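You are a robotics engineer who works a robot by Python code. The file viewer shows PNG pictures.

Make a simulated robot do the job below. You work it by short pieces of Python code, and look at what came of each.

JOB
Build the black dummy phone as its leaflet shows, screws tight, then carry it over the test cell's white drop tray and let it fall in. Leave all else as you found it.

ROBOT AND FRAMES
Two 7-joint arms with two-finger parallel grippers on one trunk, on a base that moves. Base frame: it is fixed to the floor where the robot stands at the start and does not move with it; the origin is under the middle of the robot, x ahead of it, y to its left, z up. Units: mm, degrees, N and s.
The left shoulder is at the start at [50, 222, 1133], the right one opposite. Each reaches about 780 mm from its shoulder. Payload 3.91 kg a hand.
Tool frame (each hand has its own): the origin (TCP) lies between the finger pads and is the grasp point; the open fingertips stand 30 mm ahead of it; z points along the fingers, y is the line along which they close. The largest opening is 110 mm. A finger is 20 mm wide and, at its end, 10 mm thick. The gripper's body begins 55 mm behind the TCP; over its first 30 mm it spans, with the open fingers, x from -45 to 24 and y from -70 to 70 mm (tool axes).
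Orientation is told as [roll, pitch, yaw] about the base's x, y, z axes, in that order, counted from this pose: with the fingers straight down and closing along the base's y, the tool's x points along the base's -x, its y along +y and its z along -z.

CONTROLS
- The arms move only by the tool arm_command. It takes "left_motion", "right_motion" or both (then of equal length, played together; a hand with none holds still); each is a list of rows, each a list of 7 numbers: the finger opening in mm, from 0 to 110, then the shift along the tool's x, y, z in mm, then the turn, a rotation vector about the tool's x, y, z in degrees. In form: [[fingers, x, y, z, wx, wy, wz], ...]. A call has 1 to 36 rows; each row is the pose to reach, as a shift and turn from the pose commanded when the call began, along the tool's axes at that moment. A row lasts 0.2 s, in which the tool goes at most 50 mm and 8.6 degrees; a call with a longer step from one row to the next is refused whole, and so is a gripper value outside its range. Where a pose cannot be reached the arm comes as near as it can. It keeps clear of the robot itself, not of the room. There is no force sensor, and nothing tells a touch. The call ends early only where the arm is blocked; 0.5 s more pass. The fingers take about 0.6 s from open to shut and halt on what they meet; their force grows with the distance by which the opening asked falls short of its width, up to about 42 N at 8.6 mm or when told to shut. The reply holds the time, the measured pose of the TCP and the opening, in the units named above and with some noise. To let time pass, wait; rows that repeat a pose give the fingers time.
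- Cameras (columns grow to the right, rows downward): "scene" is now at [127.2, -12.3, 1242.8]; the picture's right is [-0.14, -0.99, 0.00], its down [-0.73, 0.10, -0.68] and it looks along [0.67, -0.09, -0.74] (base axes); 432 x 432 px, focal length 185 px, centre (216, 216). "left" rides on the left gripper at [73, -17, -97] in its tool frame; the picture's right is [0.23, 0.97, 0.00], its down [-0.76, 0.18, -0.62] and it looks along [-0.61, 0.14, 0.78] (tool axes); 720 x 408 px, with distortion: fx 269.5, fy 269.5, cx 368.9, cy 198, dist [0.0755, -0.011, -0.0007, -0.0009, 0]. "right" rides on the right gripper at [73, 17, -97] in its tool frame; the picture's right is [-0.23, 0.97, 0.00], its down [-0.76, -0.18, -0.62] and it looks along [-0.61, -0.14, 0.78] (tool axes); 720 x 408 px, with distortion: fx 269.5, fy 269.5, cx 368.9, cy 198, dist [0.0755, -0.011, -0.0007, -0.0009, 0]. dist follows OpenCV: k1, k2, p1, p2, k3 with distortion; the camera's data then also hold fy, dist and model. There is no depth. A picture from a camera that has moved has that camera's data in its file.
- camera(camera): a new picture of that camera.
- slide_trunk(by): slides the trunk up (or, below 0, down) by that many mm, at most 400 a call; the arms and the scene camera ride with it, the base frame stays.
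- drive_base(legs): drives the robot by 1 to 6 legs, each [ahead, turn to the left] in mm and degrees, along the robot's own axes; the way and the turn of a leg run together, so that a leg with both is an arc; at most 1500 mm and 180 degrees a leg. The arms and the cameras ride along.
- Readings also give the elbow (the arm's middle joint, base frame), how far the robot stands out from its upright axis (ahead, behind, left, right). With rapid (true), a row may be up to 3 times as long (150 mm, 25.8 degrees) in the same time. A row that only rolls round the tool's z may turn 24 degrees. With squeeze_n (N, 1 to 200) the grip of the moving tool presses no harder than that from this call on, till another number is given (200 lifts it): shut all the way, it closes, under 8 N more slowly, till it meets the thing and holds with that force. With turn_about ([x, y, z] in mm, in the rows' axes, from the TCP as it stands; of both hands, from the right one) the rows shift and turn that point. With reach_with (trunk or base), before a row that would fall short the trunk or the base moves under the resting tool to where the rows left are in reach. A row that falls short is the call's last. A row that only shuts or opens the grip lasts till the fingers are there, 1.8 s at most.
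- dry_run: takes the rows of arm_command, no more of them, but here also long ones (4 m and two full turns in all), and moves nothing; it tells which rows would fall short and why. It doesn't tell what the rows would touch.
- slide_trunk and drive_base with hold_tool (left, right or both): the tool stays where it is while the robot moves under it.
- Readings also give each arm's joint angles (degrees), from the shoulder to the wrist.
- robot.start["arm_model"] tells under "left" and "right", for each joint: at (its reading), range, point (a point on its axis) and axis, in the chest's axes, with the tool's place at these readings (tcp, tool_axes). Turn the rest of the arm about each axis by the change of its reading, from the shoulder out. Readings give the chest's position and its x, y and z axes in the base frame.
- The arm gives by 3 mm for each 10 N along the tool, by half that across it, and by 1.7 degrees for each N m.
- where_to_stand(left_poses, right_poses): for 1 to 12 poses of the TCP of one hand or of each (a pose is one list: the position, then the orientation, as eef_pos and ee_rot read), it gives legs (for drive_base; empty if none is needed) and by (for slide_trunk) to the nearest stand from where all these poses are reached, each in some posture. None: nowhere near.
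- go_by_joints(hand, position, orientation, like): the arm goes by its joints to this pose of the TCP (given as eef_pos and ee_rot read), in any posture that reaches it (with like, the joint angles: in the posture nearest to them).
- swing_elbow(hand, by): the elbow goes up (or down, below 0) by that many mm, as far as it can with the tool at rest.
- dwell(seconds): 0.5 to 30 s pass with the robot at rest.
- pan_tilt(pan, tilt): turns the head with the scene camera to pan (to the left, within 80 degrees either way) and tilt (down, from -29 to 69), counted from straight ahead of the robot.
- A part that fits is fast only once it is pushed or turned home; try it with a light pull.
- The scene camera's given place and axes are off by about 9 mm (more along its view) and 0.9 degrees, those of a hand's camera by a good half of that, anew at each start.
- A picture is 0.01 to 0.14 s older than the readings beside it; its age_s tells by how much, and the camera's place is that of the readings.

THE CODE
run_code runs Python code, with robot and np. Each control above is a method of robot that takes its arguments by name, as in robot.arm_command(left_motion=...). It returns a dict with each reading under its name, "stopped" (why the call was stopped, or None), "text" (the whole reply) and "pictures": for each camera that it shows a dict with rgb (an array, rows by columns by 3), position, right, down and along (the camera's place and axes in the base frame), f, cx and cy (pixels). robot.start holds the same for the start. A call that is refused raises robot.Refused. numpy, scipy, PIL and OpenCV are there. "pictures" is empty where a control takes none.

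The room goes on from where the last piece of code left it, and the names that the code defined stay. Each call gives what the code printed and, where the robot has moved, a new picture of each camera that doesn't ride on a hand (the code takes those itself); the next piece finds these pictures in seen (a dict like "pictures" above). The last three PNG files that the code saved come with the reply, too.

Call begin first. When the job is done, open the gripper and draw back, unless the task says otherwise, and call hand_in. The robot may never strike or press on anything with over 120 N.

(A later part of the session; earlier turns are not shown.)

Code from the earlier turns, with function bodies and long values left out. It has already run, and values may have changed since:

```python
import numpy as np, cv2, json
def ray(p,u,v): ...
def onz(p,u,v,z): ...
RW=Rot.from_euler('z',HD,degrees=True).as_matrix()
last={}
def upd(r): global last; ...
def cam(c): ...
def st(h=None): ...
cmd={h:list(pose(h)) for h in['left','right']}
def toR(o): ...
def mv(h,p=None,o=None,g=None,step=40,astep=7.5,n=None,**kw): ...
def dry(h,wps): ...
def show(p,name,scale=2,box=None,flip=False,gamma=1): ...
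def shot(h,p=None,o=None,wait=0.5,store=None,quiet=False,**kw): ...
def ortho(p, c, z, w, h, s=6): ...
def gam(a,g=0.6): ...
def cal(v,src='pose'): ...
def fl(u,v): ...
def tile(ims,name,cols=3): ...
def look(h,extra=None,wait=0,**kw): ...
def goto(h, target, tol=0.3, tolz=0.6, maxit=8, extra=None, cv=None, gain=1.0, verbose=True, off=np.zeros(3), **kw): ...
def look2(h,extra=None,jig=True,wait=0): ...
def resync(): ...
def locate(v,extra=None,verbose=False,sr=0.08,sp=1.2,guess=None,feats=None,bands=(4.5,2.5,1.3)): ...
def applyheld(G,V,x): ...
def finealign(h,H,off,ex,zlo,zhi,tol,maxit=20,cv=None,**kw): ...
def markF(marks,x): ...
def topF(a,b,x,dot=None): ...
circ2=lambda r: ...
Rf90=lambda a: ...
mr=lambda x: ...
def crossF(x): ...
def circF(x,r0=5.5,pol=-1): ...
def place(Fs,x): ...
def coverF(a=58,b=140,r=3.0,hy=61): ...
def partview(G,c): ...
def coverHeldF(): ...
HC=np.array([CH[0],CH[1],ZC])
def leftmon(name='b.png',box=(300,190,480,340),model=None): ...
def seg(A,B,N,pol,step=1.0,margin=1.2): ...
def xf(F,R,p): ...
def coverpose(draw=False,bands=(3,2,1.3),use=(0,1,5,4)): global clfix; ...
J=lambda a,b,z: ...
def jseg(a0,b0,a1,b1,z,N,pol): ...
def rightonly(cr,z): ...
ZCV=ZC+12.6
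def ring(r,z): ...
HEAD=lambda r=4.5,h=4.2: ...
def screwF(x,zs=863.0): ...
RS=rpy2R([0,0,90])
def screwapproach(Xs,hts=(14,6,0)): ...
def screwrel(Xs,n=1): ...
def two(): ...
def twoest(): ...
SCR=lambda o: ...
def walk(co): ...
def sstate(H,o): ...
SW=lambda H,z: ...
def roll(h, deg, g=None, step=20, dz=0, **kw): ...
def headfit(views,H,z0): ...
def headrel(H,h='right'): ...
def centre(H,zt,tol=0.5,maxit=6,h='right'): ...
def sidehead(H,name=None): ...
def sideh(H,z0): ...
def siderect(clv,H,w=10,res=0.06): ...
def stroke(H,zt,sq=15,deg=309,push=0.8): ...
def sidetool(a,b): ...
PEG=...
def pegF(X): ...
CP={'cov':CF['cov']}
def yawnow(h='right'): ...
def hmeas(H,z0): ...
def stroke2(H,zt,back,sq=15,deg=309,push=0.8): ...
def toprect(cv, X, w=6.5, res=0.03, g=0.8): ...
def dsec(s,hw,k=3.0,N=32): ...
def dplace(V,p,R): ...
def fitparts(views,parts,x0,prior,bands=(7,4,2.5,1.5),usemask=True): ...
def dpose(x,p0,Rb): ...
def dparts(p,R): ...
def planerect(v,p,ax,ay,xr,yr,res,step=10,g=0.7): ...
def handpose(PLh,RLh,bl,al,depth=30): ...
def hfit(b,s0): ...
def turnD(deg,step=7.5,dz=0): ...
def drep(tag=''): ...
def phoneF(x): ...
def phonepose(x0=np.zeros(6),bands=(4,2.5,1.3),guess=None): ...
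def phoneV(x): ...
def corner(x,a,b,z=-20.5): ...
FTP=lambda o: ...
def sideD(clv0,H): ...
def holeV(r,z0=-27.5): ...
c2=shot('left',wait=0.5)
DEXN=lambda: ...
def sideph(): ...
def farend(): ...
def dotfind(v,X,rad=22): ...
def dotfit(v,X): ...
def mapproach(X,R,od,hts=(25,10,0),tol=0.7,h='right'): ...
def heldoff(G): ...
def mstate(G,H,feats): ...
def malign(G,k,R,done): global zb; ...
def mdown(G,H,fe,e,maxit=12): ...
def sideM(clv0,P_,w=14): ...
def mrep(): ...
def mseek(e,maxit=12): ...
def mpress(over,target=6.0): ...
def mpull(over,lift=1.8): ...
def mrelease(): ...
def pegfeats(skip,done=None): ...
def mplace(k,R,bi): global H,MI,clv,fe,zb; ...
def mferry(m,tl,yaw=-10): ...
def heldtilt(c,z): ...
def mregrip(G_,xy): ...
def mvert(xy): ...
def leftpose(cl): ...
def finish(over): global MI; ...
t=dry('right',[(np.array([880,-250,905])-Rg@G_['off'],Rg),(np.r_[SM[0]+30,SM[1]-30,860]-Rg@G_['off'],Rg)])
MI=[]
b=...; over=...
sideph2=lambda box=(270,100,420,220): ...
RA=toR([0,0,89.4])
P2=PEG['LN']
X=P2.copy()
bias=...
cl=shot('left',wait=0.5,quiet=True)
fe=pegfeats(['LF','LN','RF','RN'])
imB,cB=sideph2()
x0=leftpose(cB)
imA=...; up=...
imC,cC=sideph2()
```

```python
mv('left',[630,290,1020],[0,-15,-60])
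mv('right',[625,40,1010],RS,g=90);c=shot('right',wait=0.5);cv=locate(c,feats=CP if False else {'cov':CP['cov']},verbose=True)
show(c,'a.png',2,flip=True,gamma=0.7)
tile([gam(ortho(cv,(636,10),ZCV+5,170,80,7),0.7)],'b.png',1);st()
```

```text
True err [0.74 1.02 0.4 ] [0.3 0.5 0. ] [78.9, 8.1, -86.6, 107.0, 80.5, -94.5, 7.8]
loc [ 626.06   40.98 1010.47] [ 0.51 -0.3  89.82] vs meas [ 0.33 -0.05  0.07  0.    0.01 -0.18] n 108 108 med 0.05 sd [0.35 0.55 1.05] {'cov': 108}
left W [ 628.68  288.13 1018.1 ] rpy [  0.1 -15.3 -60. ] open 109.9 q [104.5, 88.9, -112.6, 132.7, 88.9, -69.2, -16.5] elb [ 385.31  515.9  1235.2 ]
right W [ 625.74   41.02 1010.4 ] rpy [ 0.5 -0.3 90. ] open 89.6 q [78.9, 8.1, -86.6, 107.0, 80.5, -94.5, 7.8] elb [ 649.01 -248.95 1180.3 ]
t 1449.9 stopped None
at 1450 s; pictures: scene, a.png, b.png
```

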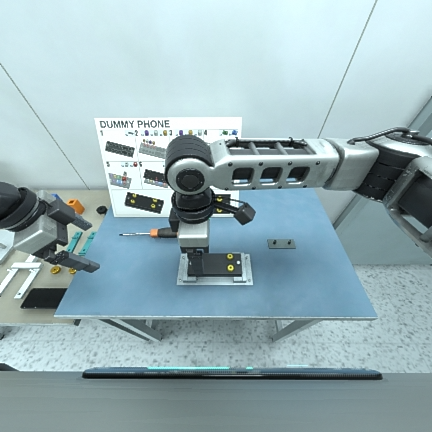

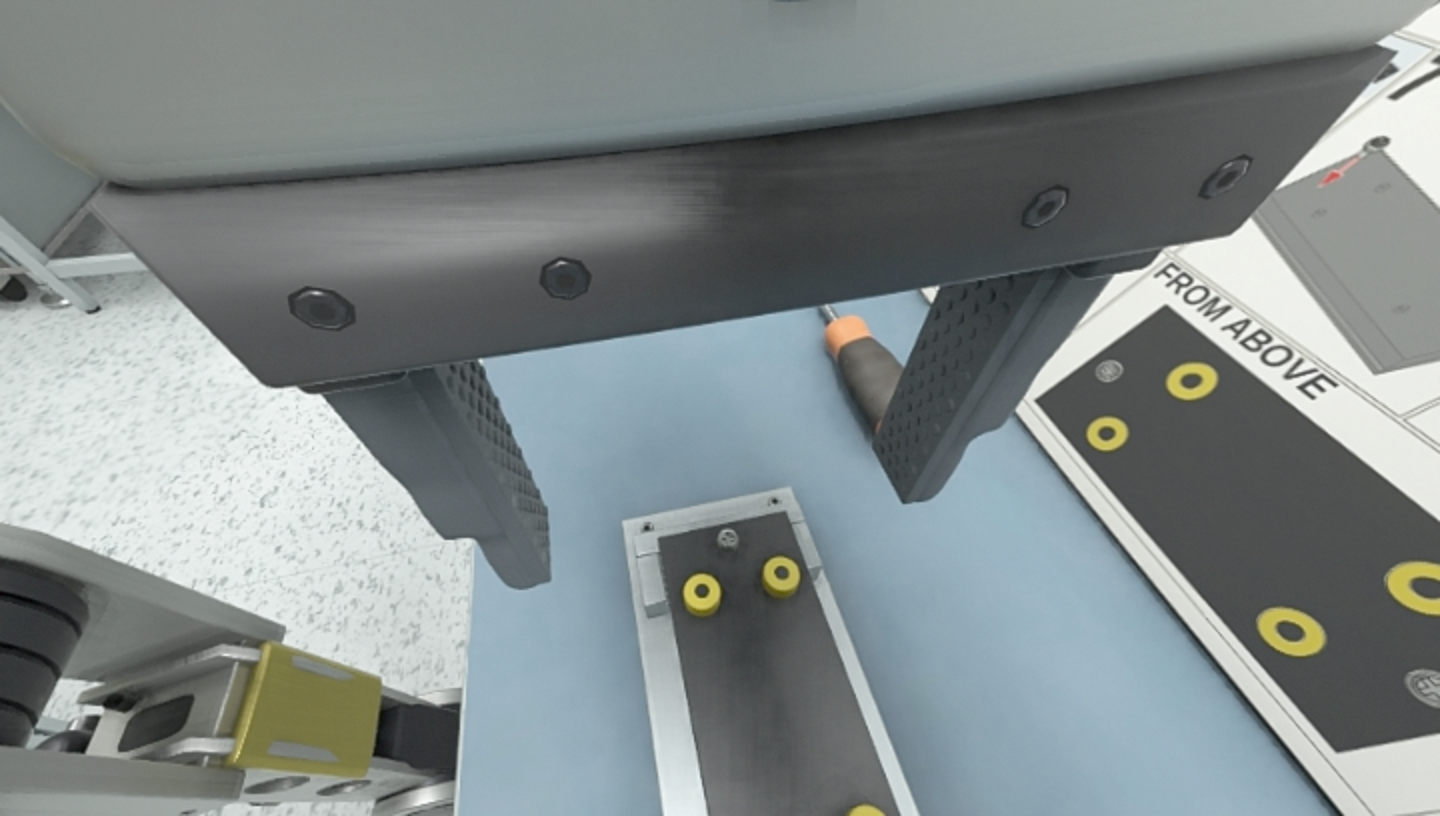

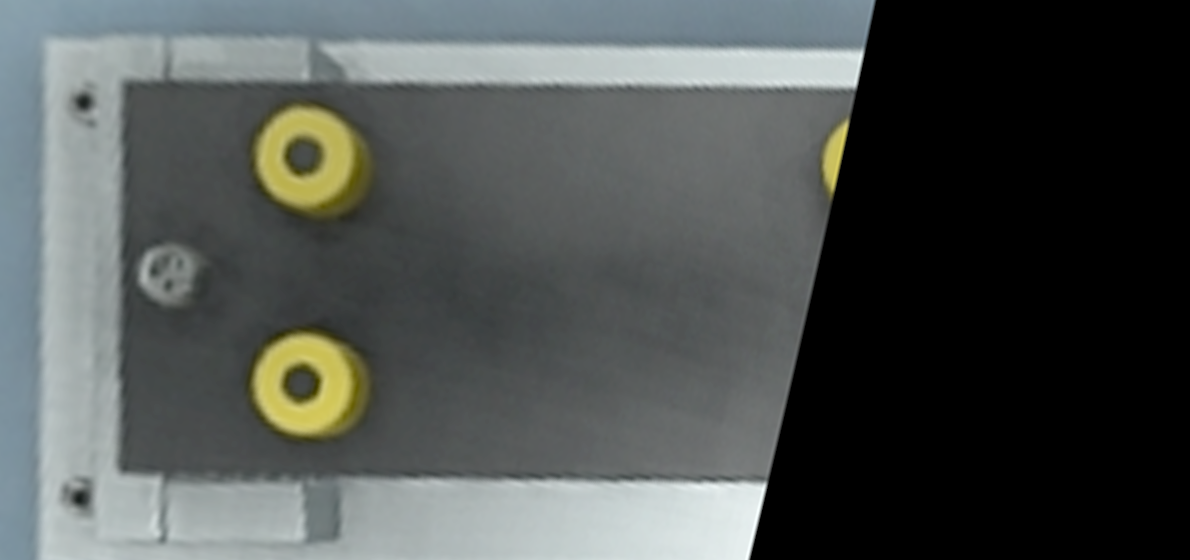

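```python
ims=[]
for pan in(80,-80):
    upd(robot.pan_tilt(pan=pan,tilt=25));c=cam('scene');ims.append(show(c,'c.png',2))
tile(ims,'a.png',2)
upd(robot.pan_tilt(pan=0,tilt=50))
print(last['text'])
```

```text
clock: 1456.6
left_eef_pos: [690.1, 44.9, 1018.1]
left_ee_rot: [0.1, -15.3, -80.9]
left_opening: 109.9
left_joint angles: [104.5, 88.9, -112.6, 132.7, 88.9, -69.2, -16.5]
left_elbow: [544.0, 344.5, 1235.2]
right_eef_pos: [599.2, -184.9, 1010.5]
right_ee_rot: [0.5, -0.3, 69.1]
right_opening: 89.6
right_joint angles: [78.9, 8.1, -86.6, 107.0, 80.5, -94.5, 7.8]
right_elbow: [517.5, -464.1, 1180.3]
trunk travel left (down, up): [-478.0, 4.0]
robot x, y, heading: [285.8, -110.9, -21.1]
stands out: [399.0, 293.0, 582.0, 297.0]
chest position: [285.3, -109.8, 1235.4]
chest axes: [[0.932, -0.3625, 0.0], [0.3625, 0.932, 0.0], [0.0, 0.0, 1.0]]
head pan, tilt: [0.0, 49.9]
at 1457 s; pictures: scene, c.png, a.png
```

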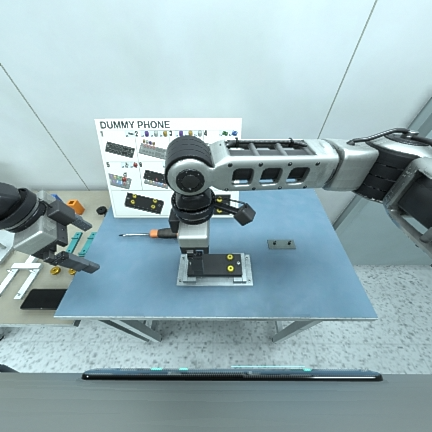

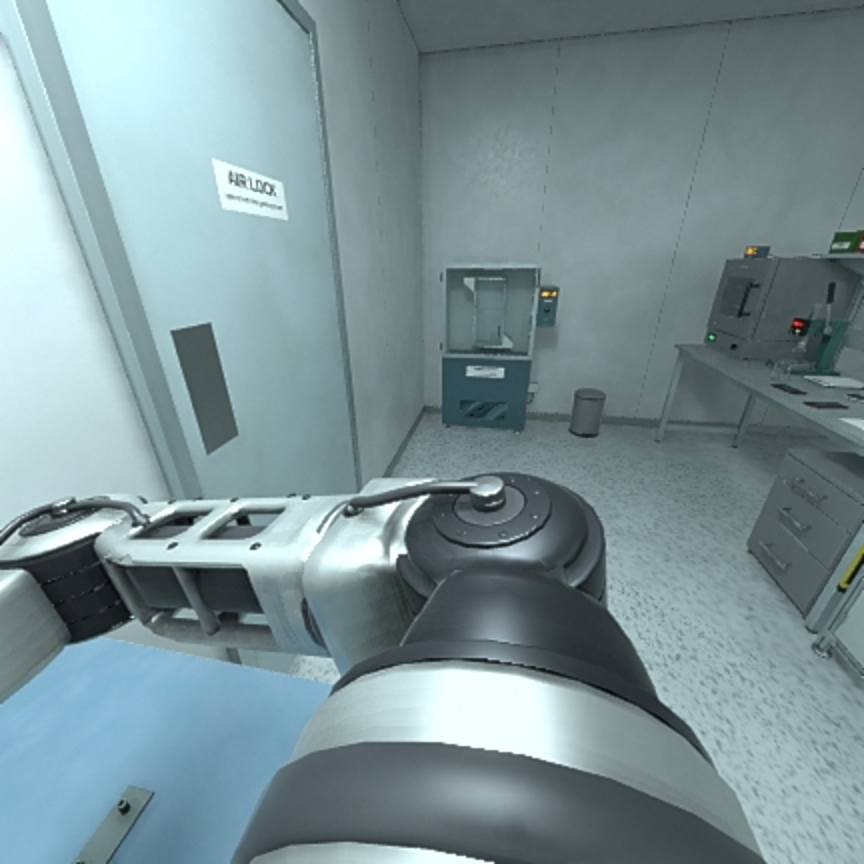

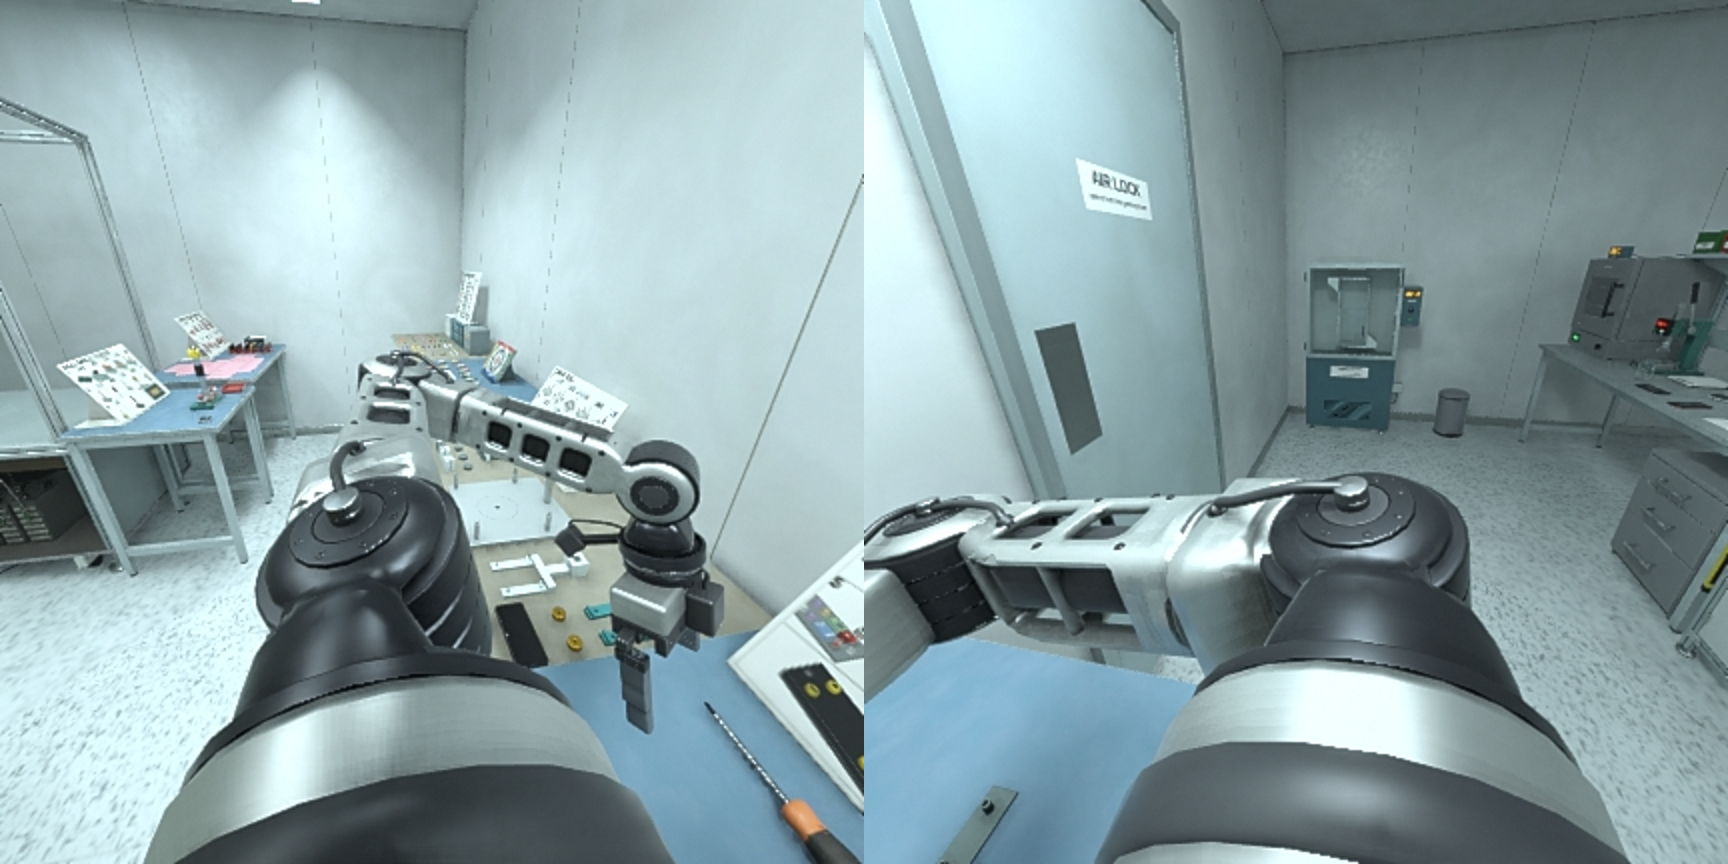

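```python
print('cell leg',onz(seen['scene'] if False else c,[820/2,655/2],0) if True else '')
RA=toR([0,0,89.4]);PG=np.array([HC[0],HC[1],906.0])
t=dry('right',[(PG+[0,0,50],RA),(PG,RA)]);print(t);assert 'every row' in t
mv('right',PG+[0,0,45],RA,g=82)
fe=pegfeats(['LF','LN','RF','RN'])
cv,e=goto('right',PG+[0,0,22],tol=0.8,tolz=1.0,maxit=3,feats=fe)
mv('right',cmd['right'][0]+[0,0,-22],step=8);cv=look('right',feats=fe,verbose=True)
mv('right',g=64,n=2,squeeze_n=15);mv('right',g=0,n=6,squeeze_n=15);print(last['right_opening'])
mv('right',g=0,n=3,squeeze_n=35);print(last['right_opening'])
mv('right',cmd['right'][0]+[0,0,12],step=2);mv('right',cmd['right'][0]+[0,0,60],step=15);c2=shot('right',wait=0.5);print(last['right_opening'])
cl=shot('left',[620,200,985],[0,-45,-85]);show(cl,'a.png',2,flip=True,gamma=0.7);show(c2,'b.png',1.5,flip=True,gamma=0.7)
```

```text
Traceback (most recent call last):
  File "code208", line 1, in <module>
    print('cell leg',onz(seen['scene'] if False else c,[820/2,655/2],0) if True else '')
                     ~~~^^^^^^^^^^^^^^^^^^^^^^^^^^^^^^^^^^^^^^^^^^^^^^^
TypeError: onz() missing 1 required positional argument: 'z'
at 1457 s; pictures: none, as the robot has not moved
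```

```python
print('cell leg',onz(c,820/2,655/2,0))
RA=toR([0,0,89.4]);PG=np.array([HC[0],HC[1],906.0])
t=dry('right',[(PG+[0,0,50],RA),(PG,RA)]);print(t);assert 'every row' in t
mv('right',PG+[0,0,45],RA,g=82)
fe=pegfeats(['LF','LN','RF','RN'])
cv,e=goto('right',PG+[0,0,22],tol=0.8,tolz=1.0,maxit=3,feats=fe);assert np.abs(e).max()<3
mv('right',cmd['right'][0]+[0,0,-22],step=8);cv=look('right',feats=fe,verbose=True)
mv('right',g=64,n=2,squeeze_n=15);mv('right',g=0,n=6,squeeze_n=15);print(last['right_opening'])
mv('right',g=0,n=3,squeeze_n=35);print(last['right_opening'])
mv('right',cmd['right'][0]+[0,0,12],step=2);mv('right',cmd['right'][0]+[0,0,60],step=15);c2=shot('right',wait=0.5);print(last['right_opening'])
t=dry('left',[([620,200,965],[0,-45,-85])]);assert 'every row' in t,t
cl=shot('left',[620,200,965],[0,-45,-85]);show(cl,'a.png',2,flip=True,gamma=0.7);show(c2,'b.png',1.5,flip=True,gamma=0.7)
```

```text
cell leg [ -954.66 -1268.77     0.  ]
every row is in reach
  it 0 e [ -1.57  -4.35 -23.8 ] inl 284 319
  it 1 e [-0.84  1.45  0.59] inl 237 282
  it 2 e [-0.57  0.46  0.51] inl 232 284
loc [635.72  10.71 905.07] [ 0.62 -0.23 89.35] vs meas [-1.    0.39  1.17  0.03  0.02 -0.05] n 188 143 med 0.11 sd [0.03 0.03 0.07] {'cov': 132, 'dRF': 28, 'dRN': 28}
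58.1
57.6
True err [-0.21  0.91 -0.8 ] [0.1 0.3 0.1] [75.7, 14.8, -89.9, 110.0, 76.0, -91.1, 5.1]
57.6
True err [-3.66 -1.79 -1.4 ] [-0.01  0.07  0.43] [88.1, 82.0, -119.1, 125.5, 116.7, -35.8, -67.7]
at 1471 s; pictures: scene, a.png, b.png
```

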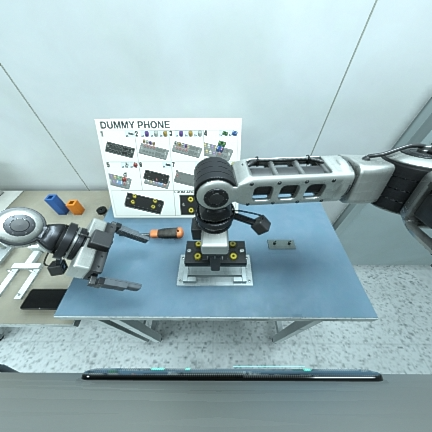

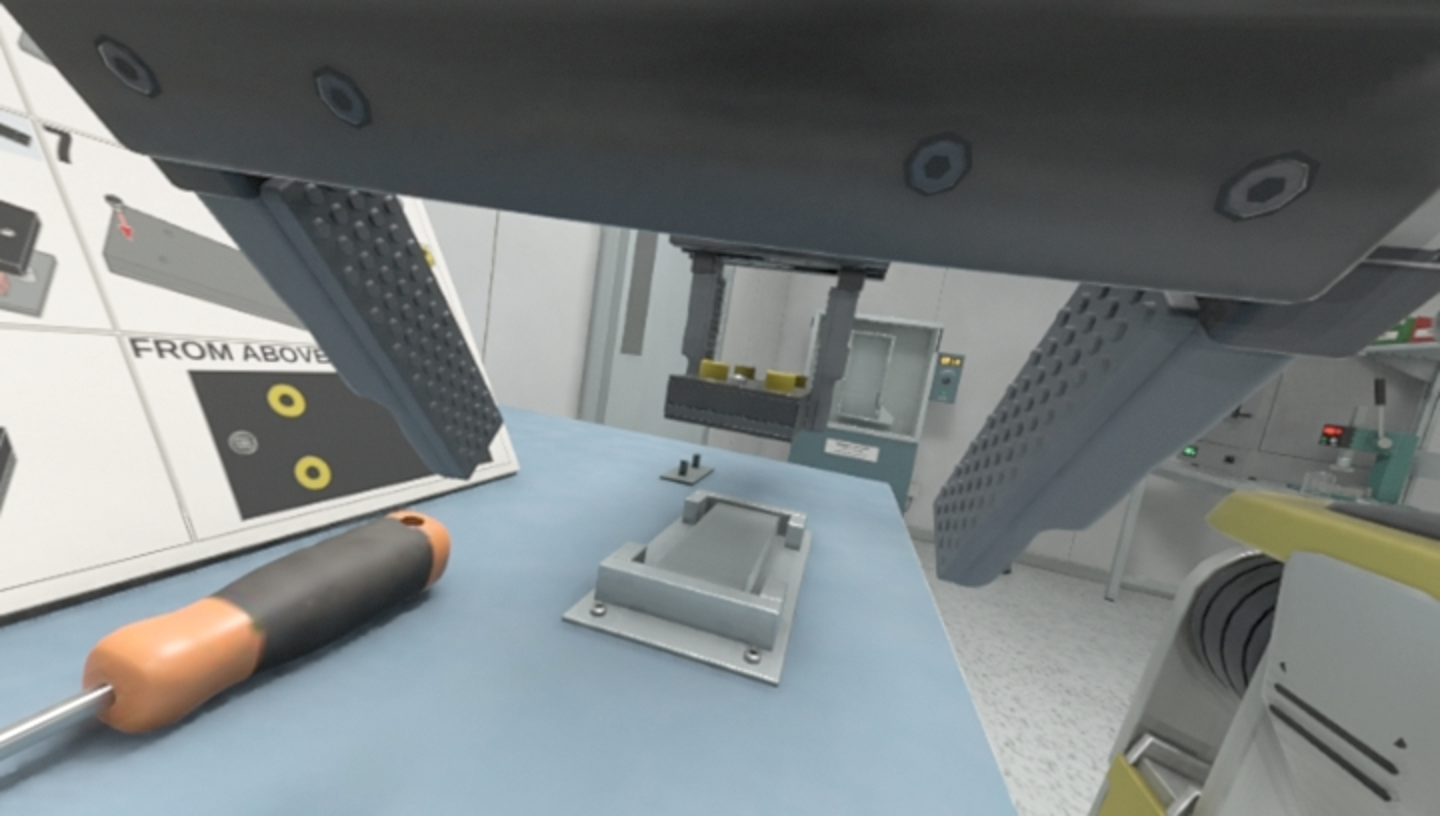

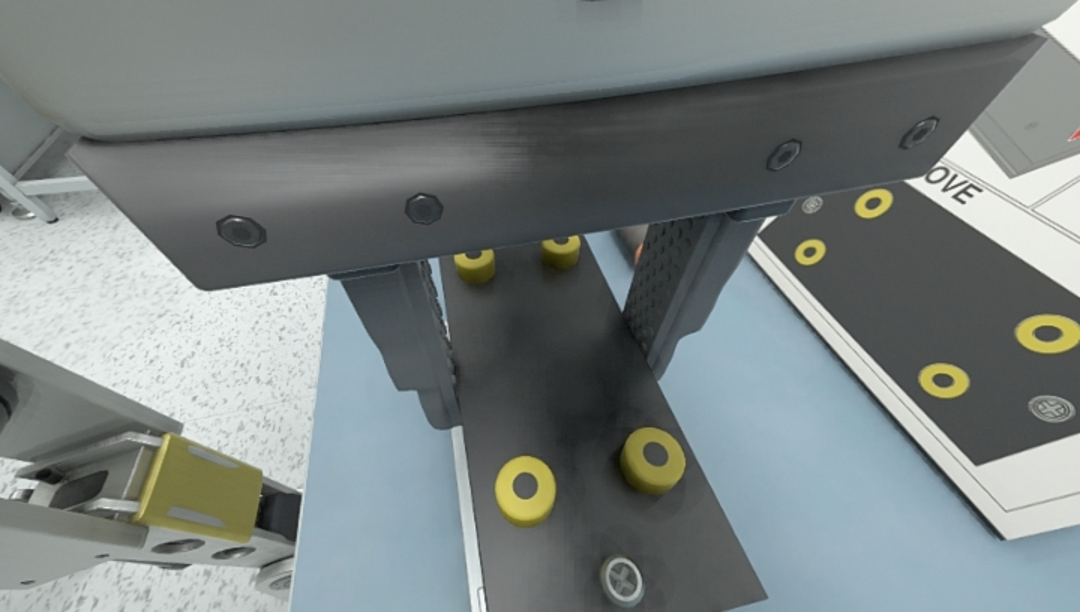

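```python
t=dry('right',[([640,40,1005],[0,0,5])]);assert 'every row' in t,t
mv('right',[640,40,1005],[0,0,5]);a=shot('left',wait=0.5);b=shot('right',wait=0)
p,R=b['pose'];tile([planerect(cal(a),p+R[:,1]*16,R[:,0],R[:,2],(-80,80),(-8,40),0.115,step=1000,g=0.55)],'a.png',1)
```

```text
True err [-3.66 -1.79 -1.4 ] [-0.01  0.07  0.43] [88.0, 81.9, -119.1, 125.4, 116.8, -35.7, -67.8]
True err [-0.73  2.87  0.1 ] [0.26 0.42 0.1 ] [73.0, 7.4, -81.8, 104.0, 75.2, -99.4, 88.7]
at 1474 s; pictures: scene, a.png
```

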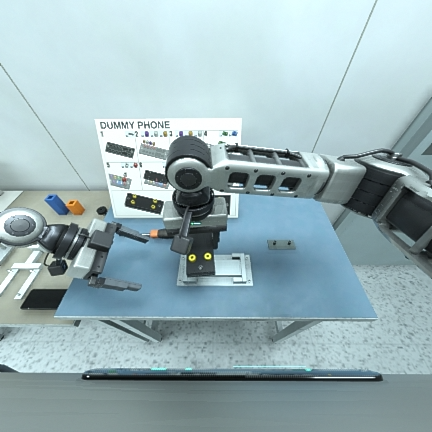

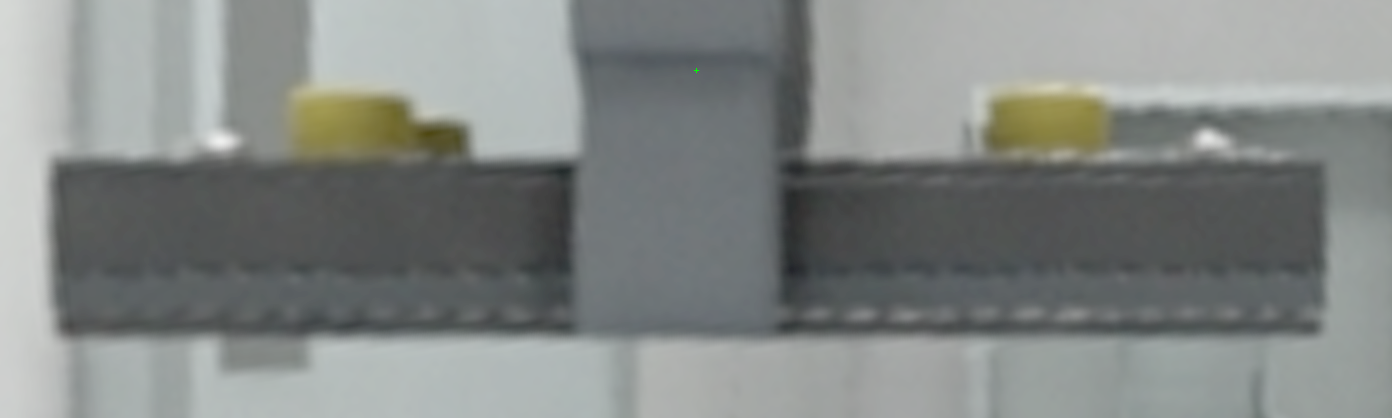

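```python
t=dry('right',[([640,-130,1100],[0,0,20])]);assert 'every row' in t,t
mv('right',[640,-130,1100],[0,0,20],step=25)
t=dry('left',[([660,200,1080],[0,-25,-30])]);assert 'every row' in t,t
mv('left',[660,200,1080],[0,-25,-30])
for h in('left','right'):
    r=upd(robot.swing_elbow(hand=h,by=-120));print(r['stopped'],r['stands out'])
st()
r=upd(robot.drive_base(legs=[[-430,0]]));print(r['text']);resync()
```

```text
None [400.0, 293.0, 558.0, 469.0]
None [400.0, 293.0, 558.0, 459.0]
left W [ 657.17  197.53 1078.2 ] rpy [  0.1 -25.4 -29.9] open 109.9 q [95.2, 72.7, -86.1, 141.3, 81.3, -74.9, 41.1] elb [ 467.39  497.47 1223.4 ]
right W [ 639.91 -130.93 1102.1 ] rpy [ 0.4  0.2 19.9] open 57.6 q [79.1, 37.5, -61.1, 123.8, 95.7, -112.9, 65.1] elb [ 599.51 -392.35 1175.6 ]
t 1481.2 stopped None
clock: 1496.5
left_eef_pos: [291.9, 101.2, 1077.0]
left_ee_rot: [0.2, -25.4, -50.6]
left_opening: 109.9
left_joint angles: [95.2, 72.7, -86.1, 141.3, 81.3, -74.9, 41.1]
left_elbow: [218.3, 452.1, 1225.2]
right_eef_pos: [159.1, -197.0, 1102.3]
right_ee_rot: [0.5, 0.3, -0.8]
right_opening: 57.6
right_joint angles: [79.1, 37.5, -61.1, 123.8, 95.7, -112.9, 65.1]
right_elbow: [27.1, -427.3, 1175.3]
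trunk travel left (down, up): [-456.0, 26.0]
robot x, y, heading: [-106.6, 41.6, -20.9]
stands out: [401.0, 293.0, 558.0, 459.0]
chest position: [-106.1, 41.2, 1213.6]
chest axes: [[0.9328, -0.3605, -0.0007], [0.3605, 0.9328, 0.0], [0.0007, -0.0003, 1.0]]
head pan, tilt: [0.0, 49.9]
at 1497 s; pictures: scene
```

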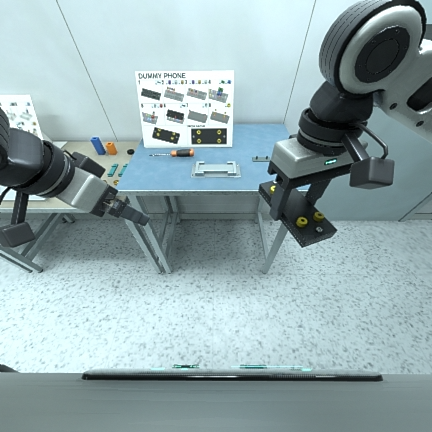

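```python
ims=[];SC=[]
for pan in(80,-80):
    upd(robot.pan_tilt(pan=pan,tilt=30));c=cam('scene');SC.append(c);ims.append(show(c,'c.png',2))
tile(ims,'a.png',2)
print(RW.T@np.r_[last['robot x, y, heading'][:2],0])
```

```text
[-114.56    0.89    0.  ]
at 1502 s; pictures: scene, c.png, a.png
```

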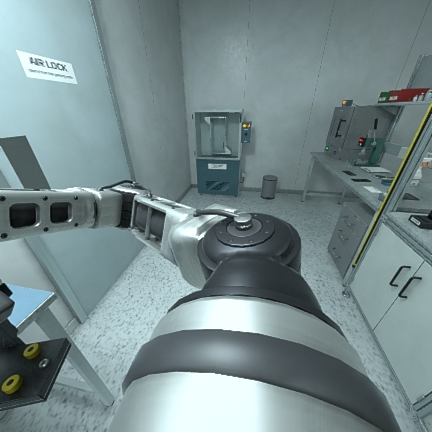

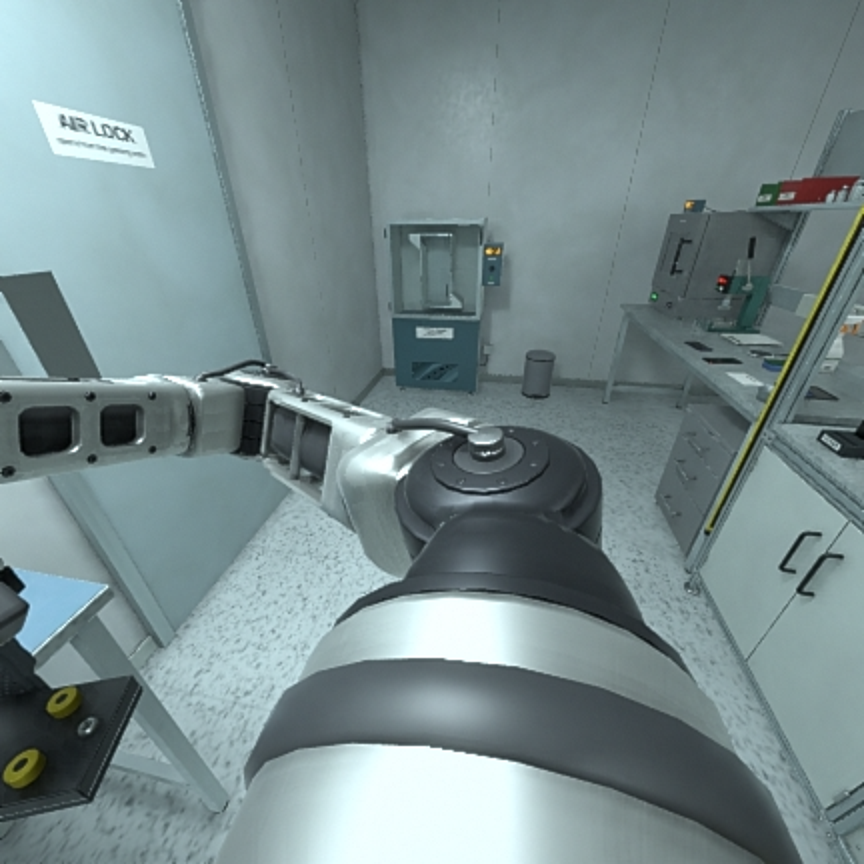

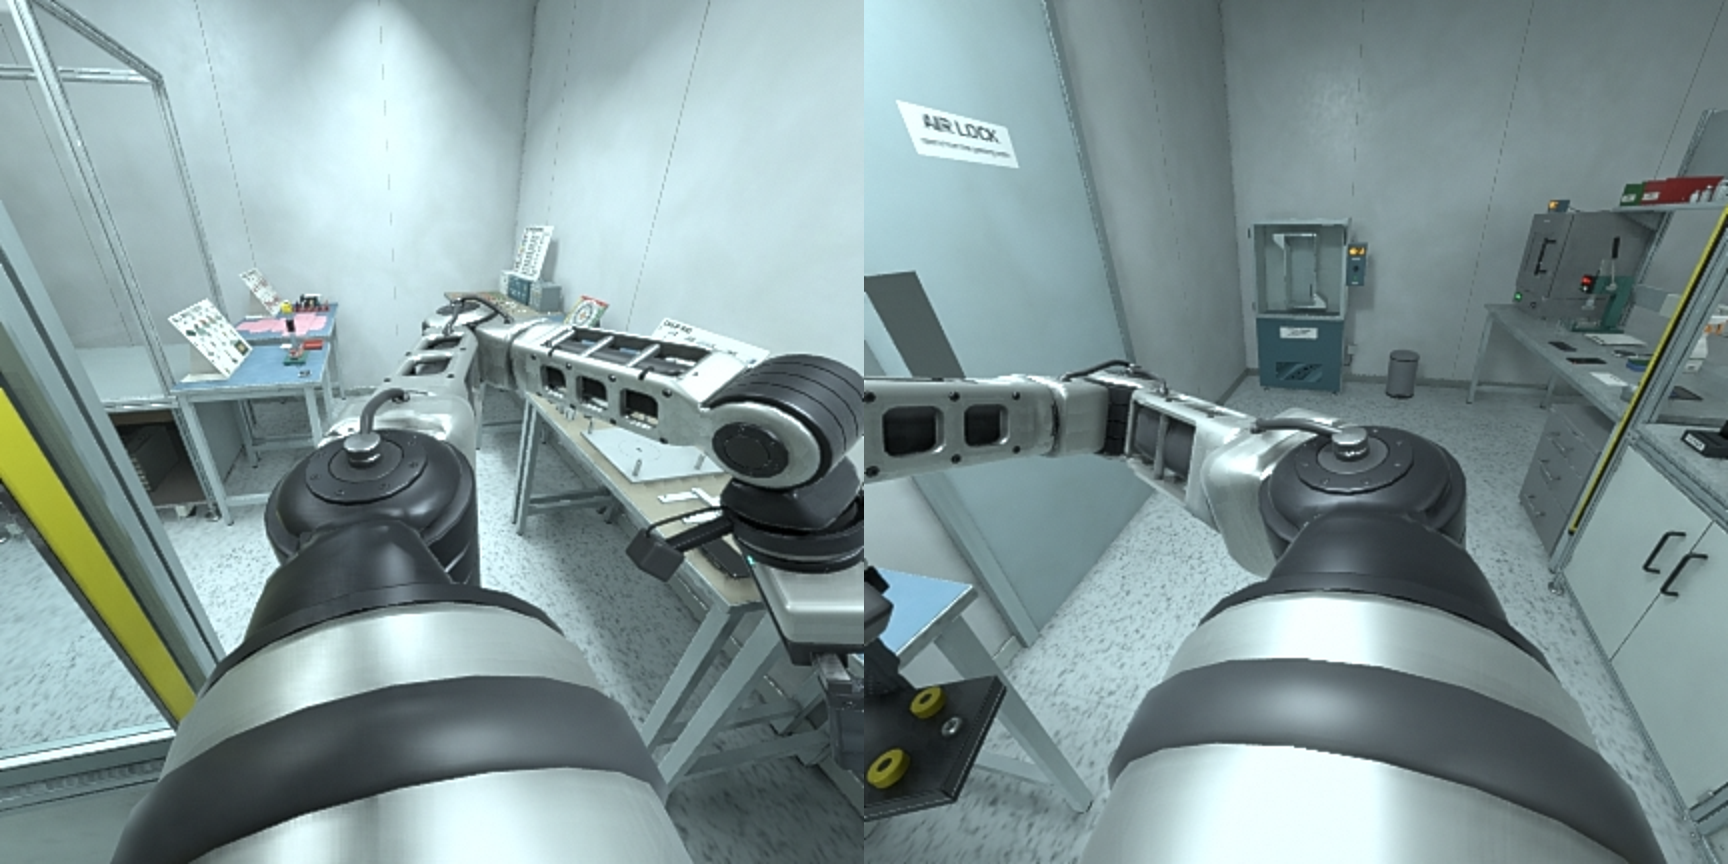

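```python
c=SC[0];print(c['position'])
for uv in[(0,390),(90,560),(190,720),(0,200),(130,500),(220,660)]:
    d=ray(c,uv[0]/2,uv[1]/2);d=d[1] if isinstance(d,tuple) else d;print(uv,'az %.1f el %.1f'%(np.degrees(np.arctan2(d[1],d[0])),np.degrees(np.arcsin(d[2]/np.linalg.norm(d)))))
for uv in[(0,770),(170,740),(0,815),(160,780)]:
    print(uv,onz(c,uv[0]/2,uv[1]/2,0),onz(c,uv[0]/2,uv[1]/2,200))
print('right cam');c=SC[1]
for uv in[(692,592),(830,835),(748,660)]: print(uv,onz(c,uv[0]/2,uv[1]/2,0))
upd(robot.pan_tilt(pan=80,tilt=60));c=cam('scene');SC.append(c);a=show(c,'c.png',2)
upd(robot.pan_tilt(pan=80,tilt=-5));c=cam('scene');SC.append(c);b=show(c,'c.png',2);tile([a,b],'a.png',2)
```

```text
[ -56.99  101.02 1352.8 ]
(0, 390) az 131.4 el -15.1
(90, 560) az 132.9 el -34.7
(190, 720) az 133.7 el -55.4
(0, 200) az 124.5 el 1.5
(130, 500) az 126.3 el -30.4
(220, 660) az 125.6 el -52.3
(0, 770) [-1184.57   739.67     0.  ] [-1017.87   645.25   200.  ]
(170, 740) [-740.54  730.2     0.  ] [-639.49  637.18  200.  ]
(0, 815) [-1110.07   633.52     0.  ] [-954.38  554.79  200.  ]
(160, 780) [-729.16  635.58    0.  ] [-629.79  556.55  200.  ]
right cam
(692, 592) [ -960.09 -1272.36     0.  ]
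(830, 835) [-1001.1   -565.44     0.  ]
(748, 660) [-1036.7  -1006.53     0.  ]
at 1507 s; pictures: scene, c.png, a.png
```

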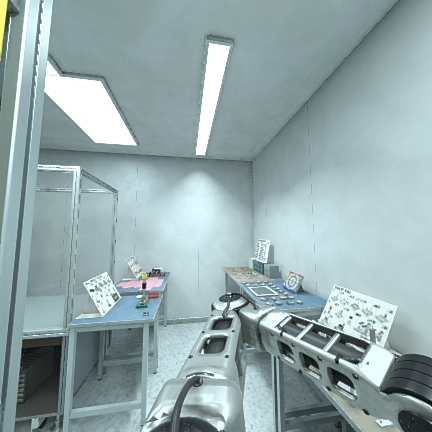

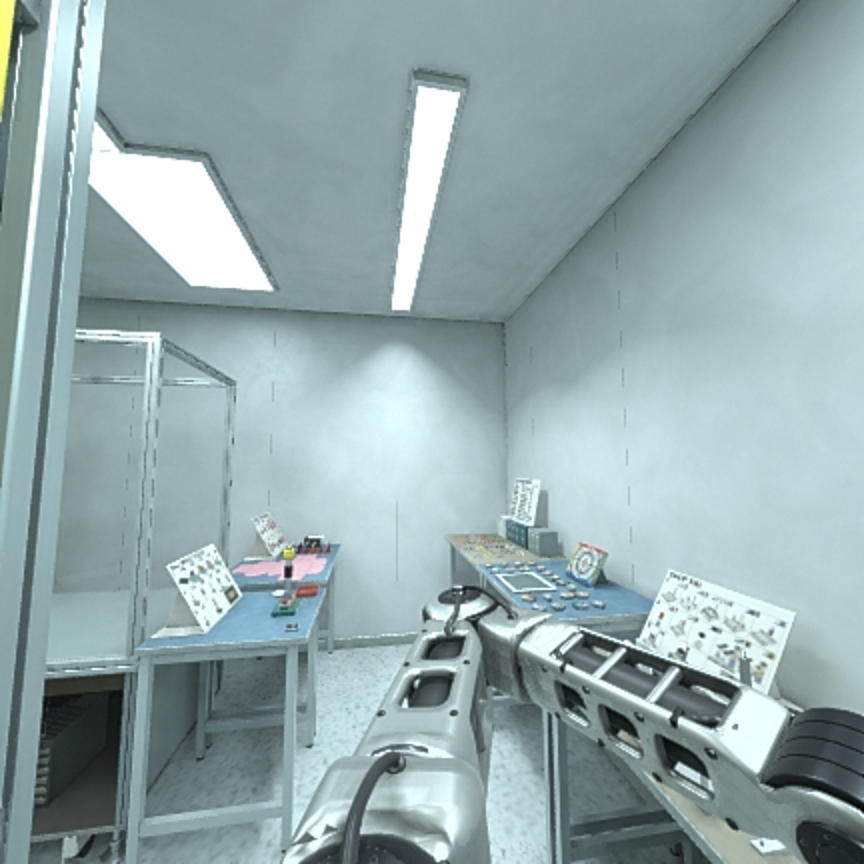

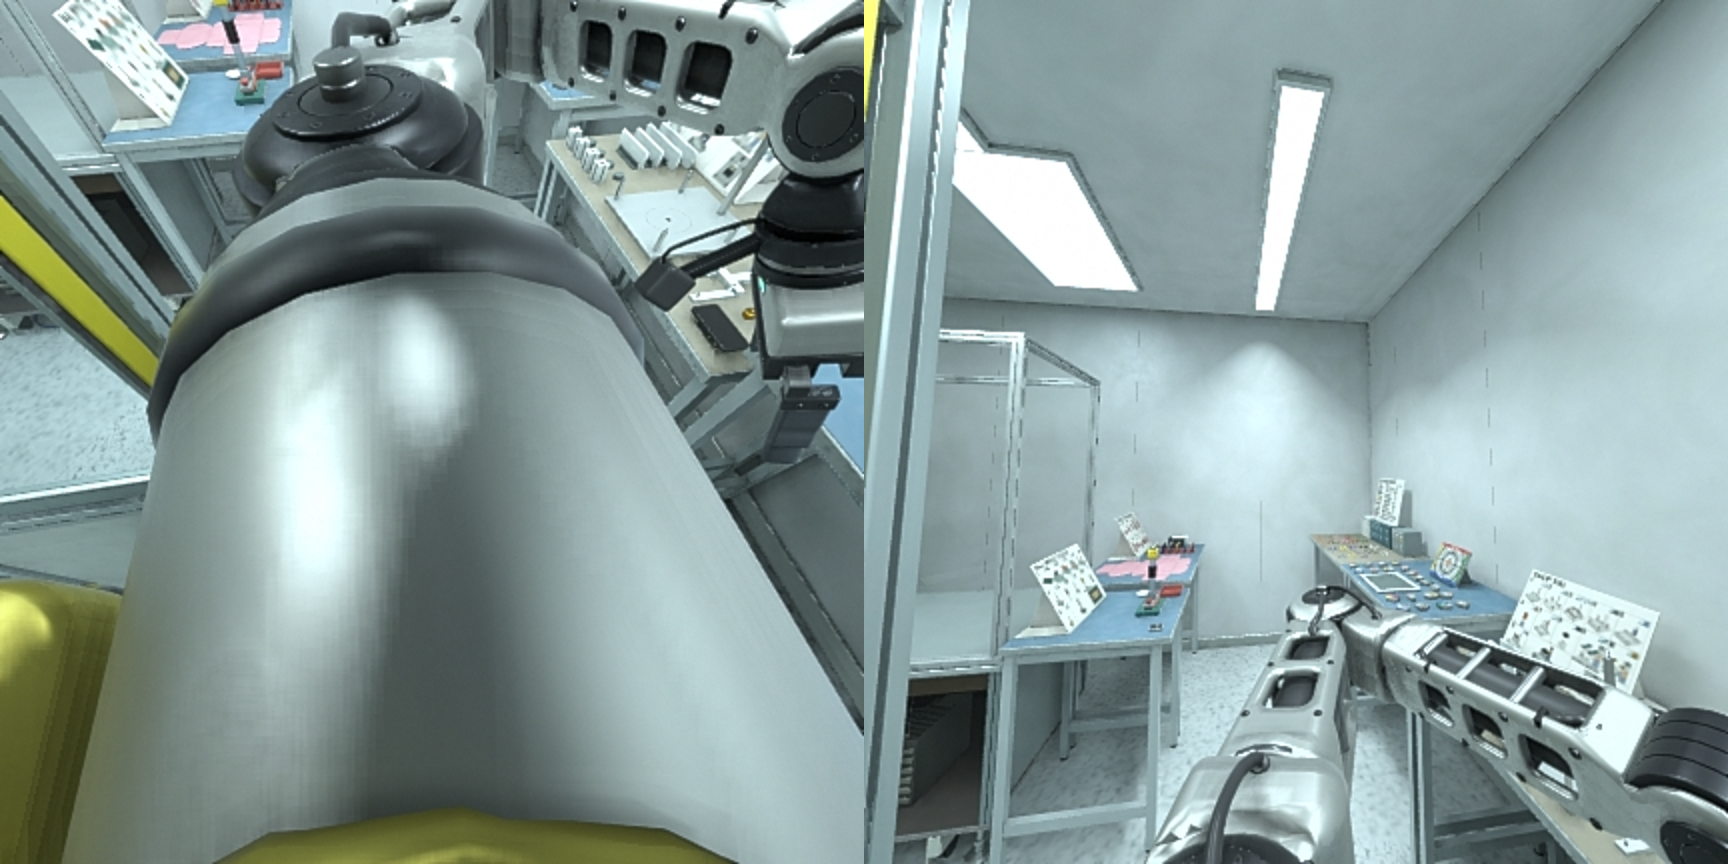

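```python
wp=[([250,300,1060],[0,-20,-100]),([250,400,1050],[0,-30,-175])]
print(dry('left',wp[:1]))
assert mv('left',*wp[0]);t=dry('left',wp[1:]);print(t);assert 'every row' in t
c=shot('left',*wp[1]);SL=[c];show(c,'a.png',2,flip=True,gamma=0.8);st('left');print(last['stands out'])
```

```text
every row is in reach
every row is in reach
True err [0.11 0.15 1.  ] [ 0.  0. -0.] [92.4, 67.8, -94.1, 88.0, 104.7, -115.1, -151.7]
left W [ 250.11  400.15 1051.  ] rpy [   0.  -30. -175.] open 109.9 q [92.4, 67.8, -94.1, 88.0, 104.7, -115.1, -151.7] elb [  68.44  490.17 1221.8 ]
t 1512.9 stopped None
[514.0, 293.0, 548.0, 460.0]
at 1513 s; pictures: scene, a.png
```

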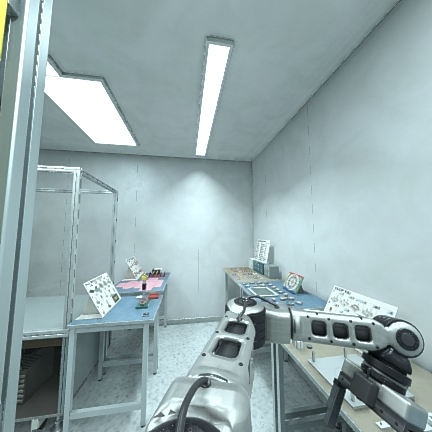

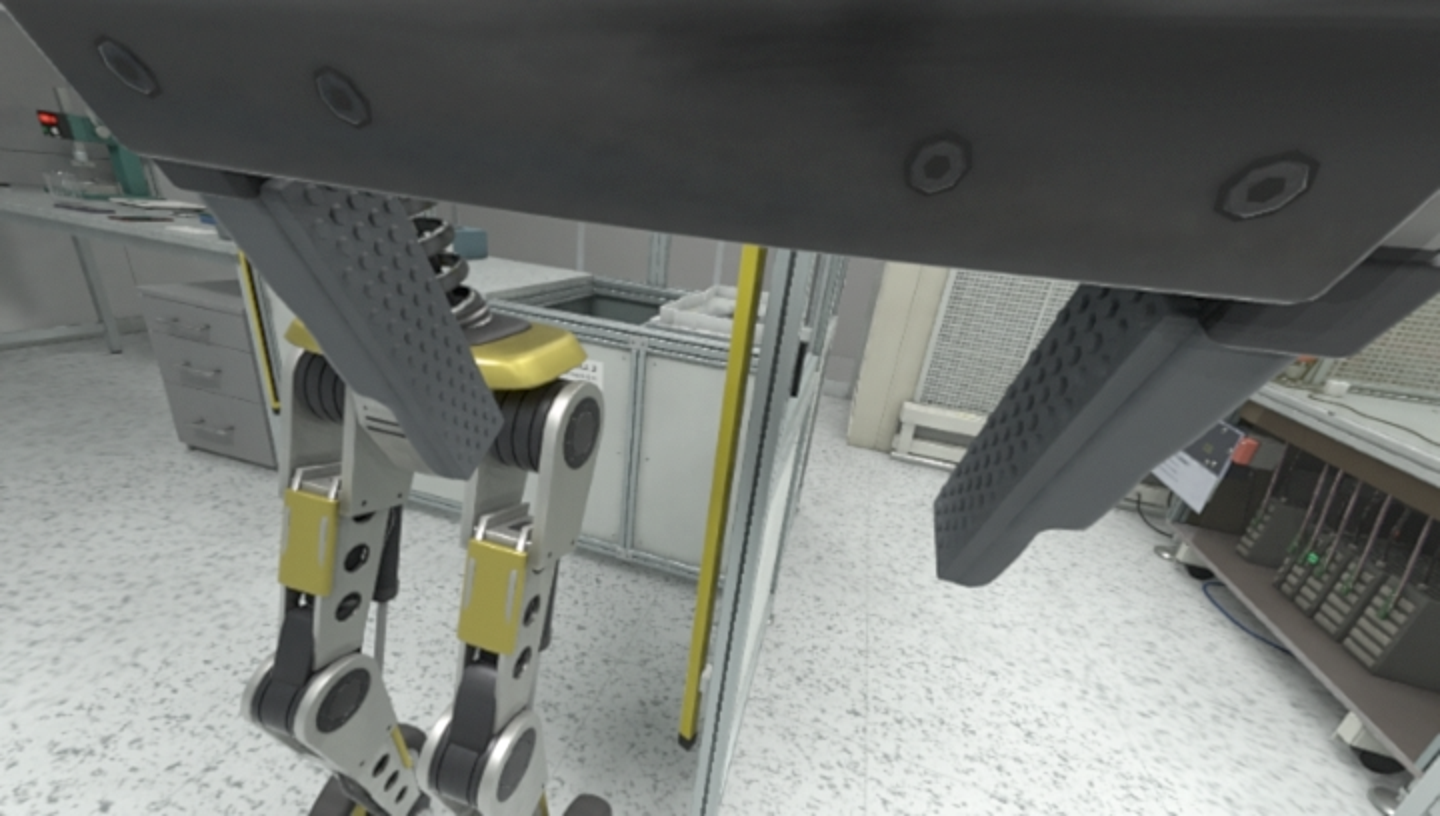

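```python
def azel(c,u,v):
    d=ray(c,u,v);d=d[1] if isinstance(d,tuple) else d;return np.degrees(np.arctan2(d[1],d[0])),np.degrees(np.arcsin(d[2]/np.linalg.norm(d)))
v=cal(SL[0]);print(v['position'])
for nm,uv in(('yellow bot',(687,742)),('yellow top',(752,250)),('post low',(708,810)),('post top',(785,255)),('post right',(800,255)),('cab bot mid',(628,555)),('cab bot r',(700,585)),('cab top mid',(638,335)),('cab bot l',(420,505))):
    print(nm,'az %.1f el %.1f'%azel(v,*fl(*uv)),onz(v,*fl(*uv),0),onz(v,*fl(*uv),100))
wp=([250,330,1180],[0,-42,-170]);t=dry('left',[wp]);print(t)
if 'every row' in t:
    c=shot('left',*wp);SL.append(c);show(c,'a.png',2,flip=True,gamma=0.8)
print(last['stands out'])
```

```text
[ 349.26  426.18 1090.11]
yellow bot az -169.5 el -51.7 [-495.88  268.89    0.  ] [-418.35  283.32  100.  ]
yellow top az -169.2 el -3.8 [-15793.05  -2661.16      0.  ] [-14312.25  -2377.94    100.  ]
post low az -173.9 el -56.0 [-380.65  348.68    0.  ] [-313.69  355.79  100.  ]
post top az -172.5 el -3.9 [-15516.57  -1660.49      0.  ] [-14061.13  -1469.07    100.  ]
post right az -174.0 el -3.7 [-16276.01  -1329.97      0.  ] [-14750.91  -1168.87    100.  ]
cab bot mid az -158.9 el -36.2 [-1042.3   -110.66     0.  ] [-914.64  -61.42  100.  ]
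cab bot r az -168.4 el -38.4 [-996.99  150.18    0.  ] [-873.5  175.5  100. ]
cab top mid az -158.3 el -13.4 [-3897.7  -1264.71     0.  ] [-3508.11 -1109.6    100.  ]
cab bot l az -136.1 el -30.0 [-1012.09  -881.89     0.  ] [-887.21 -761.9   100.  ]
every row is in reach
True err [0.97 2.29 0.9 ] [ 0.01 -0.51 -0.13] [136.6, 44.9, -145.3, 81.4, 144.0, -115.6, -149.9]
[544.0, 293.0, 495.0, 459.0]
at 1515 s; pictures: scene, a.png
```

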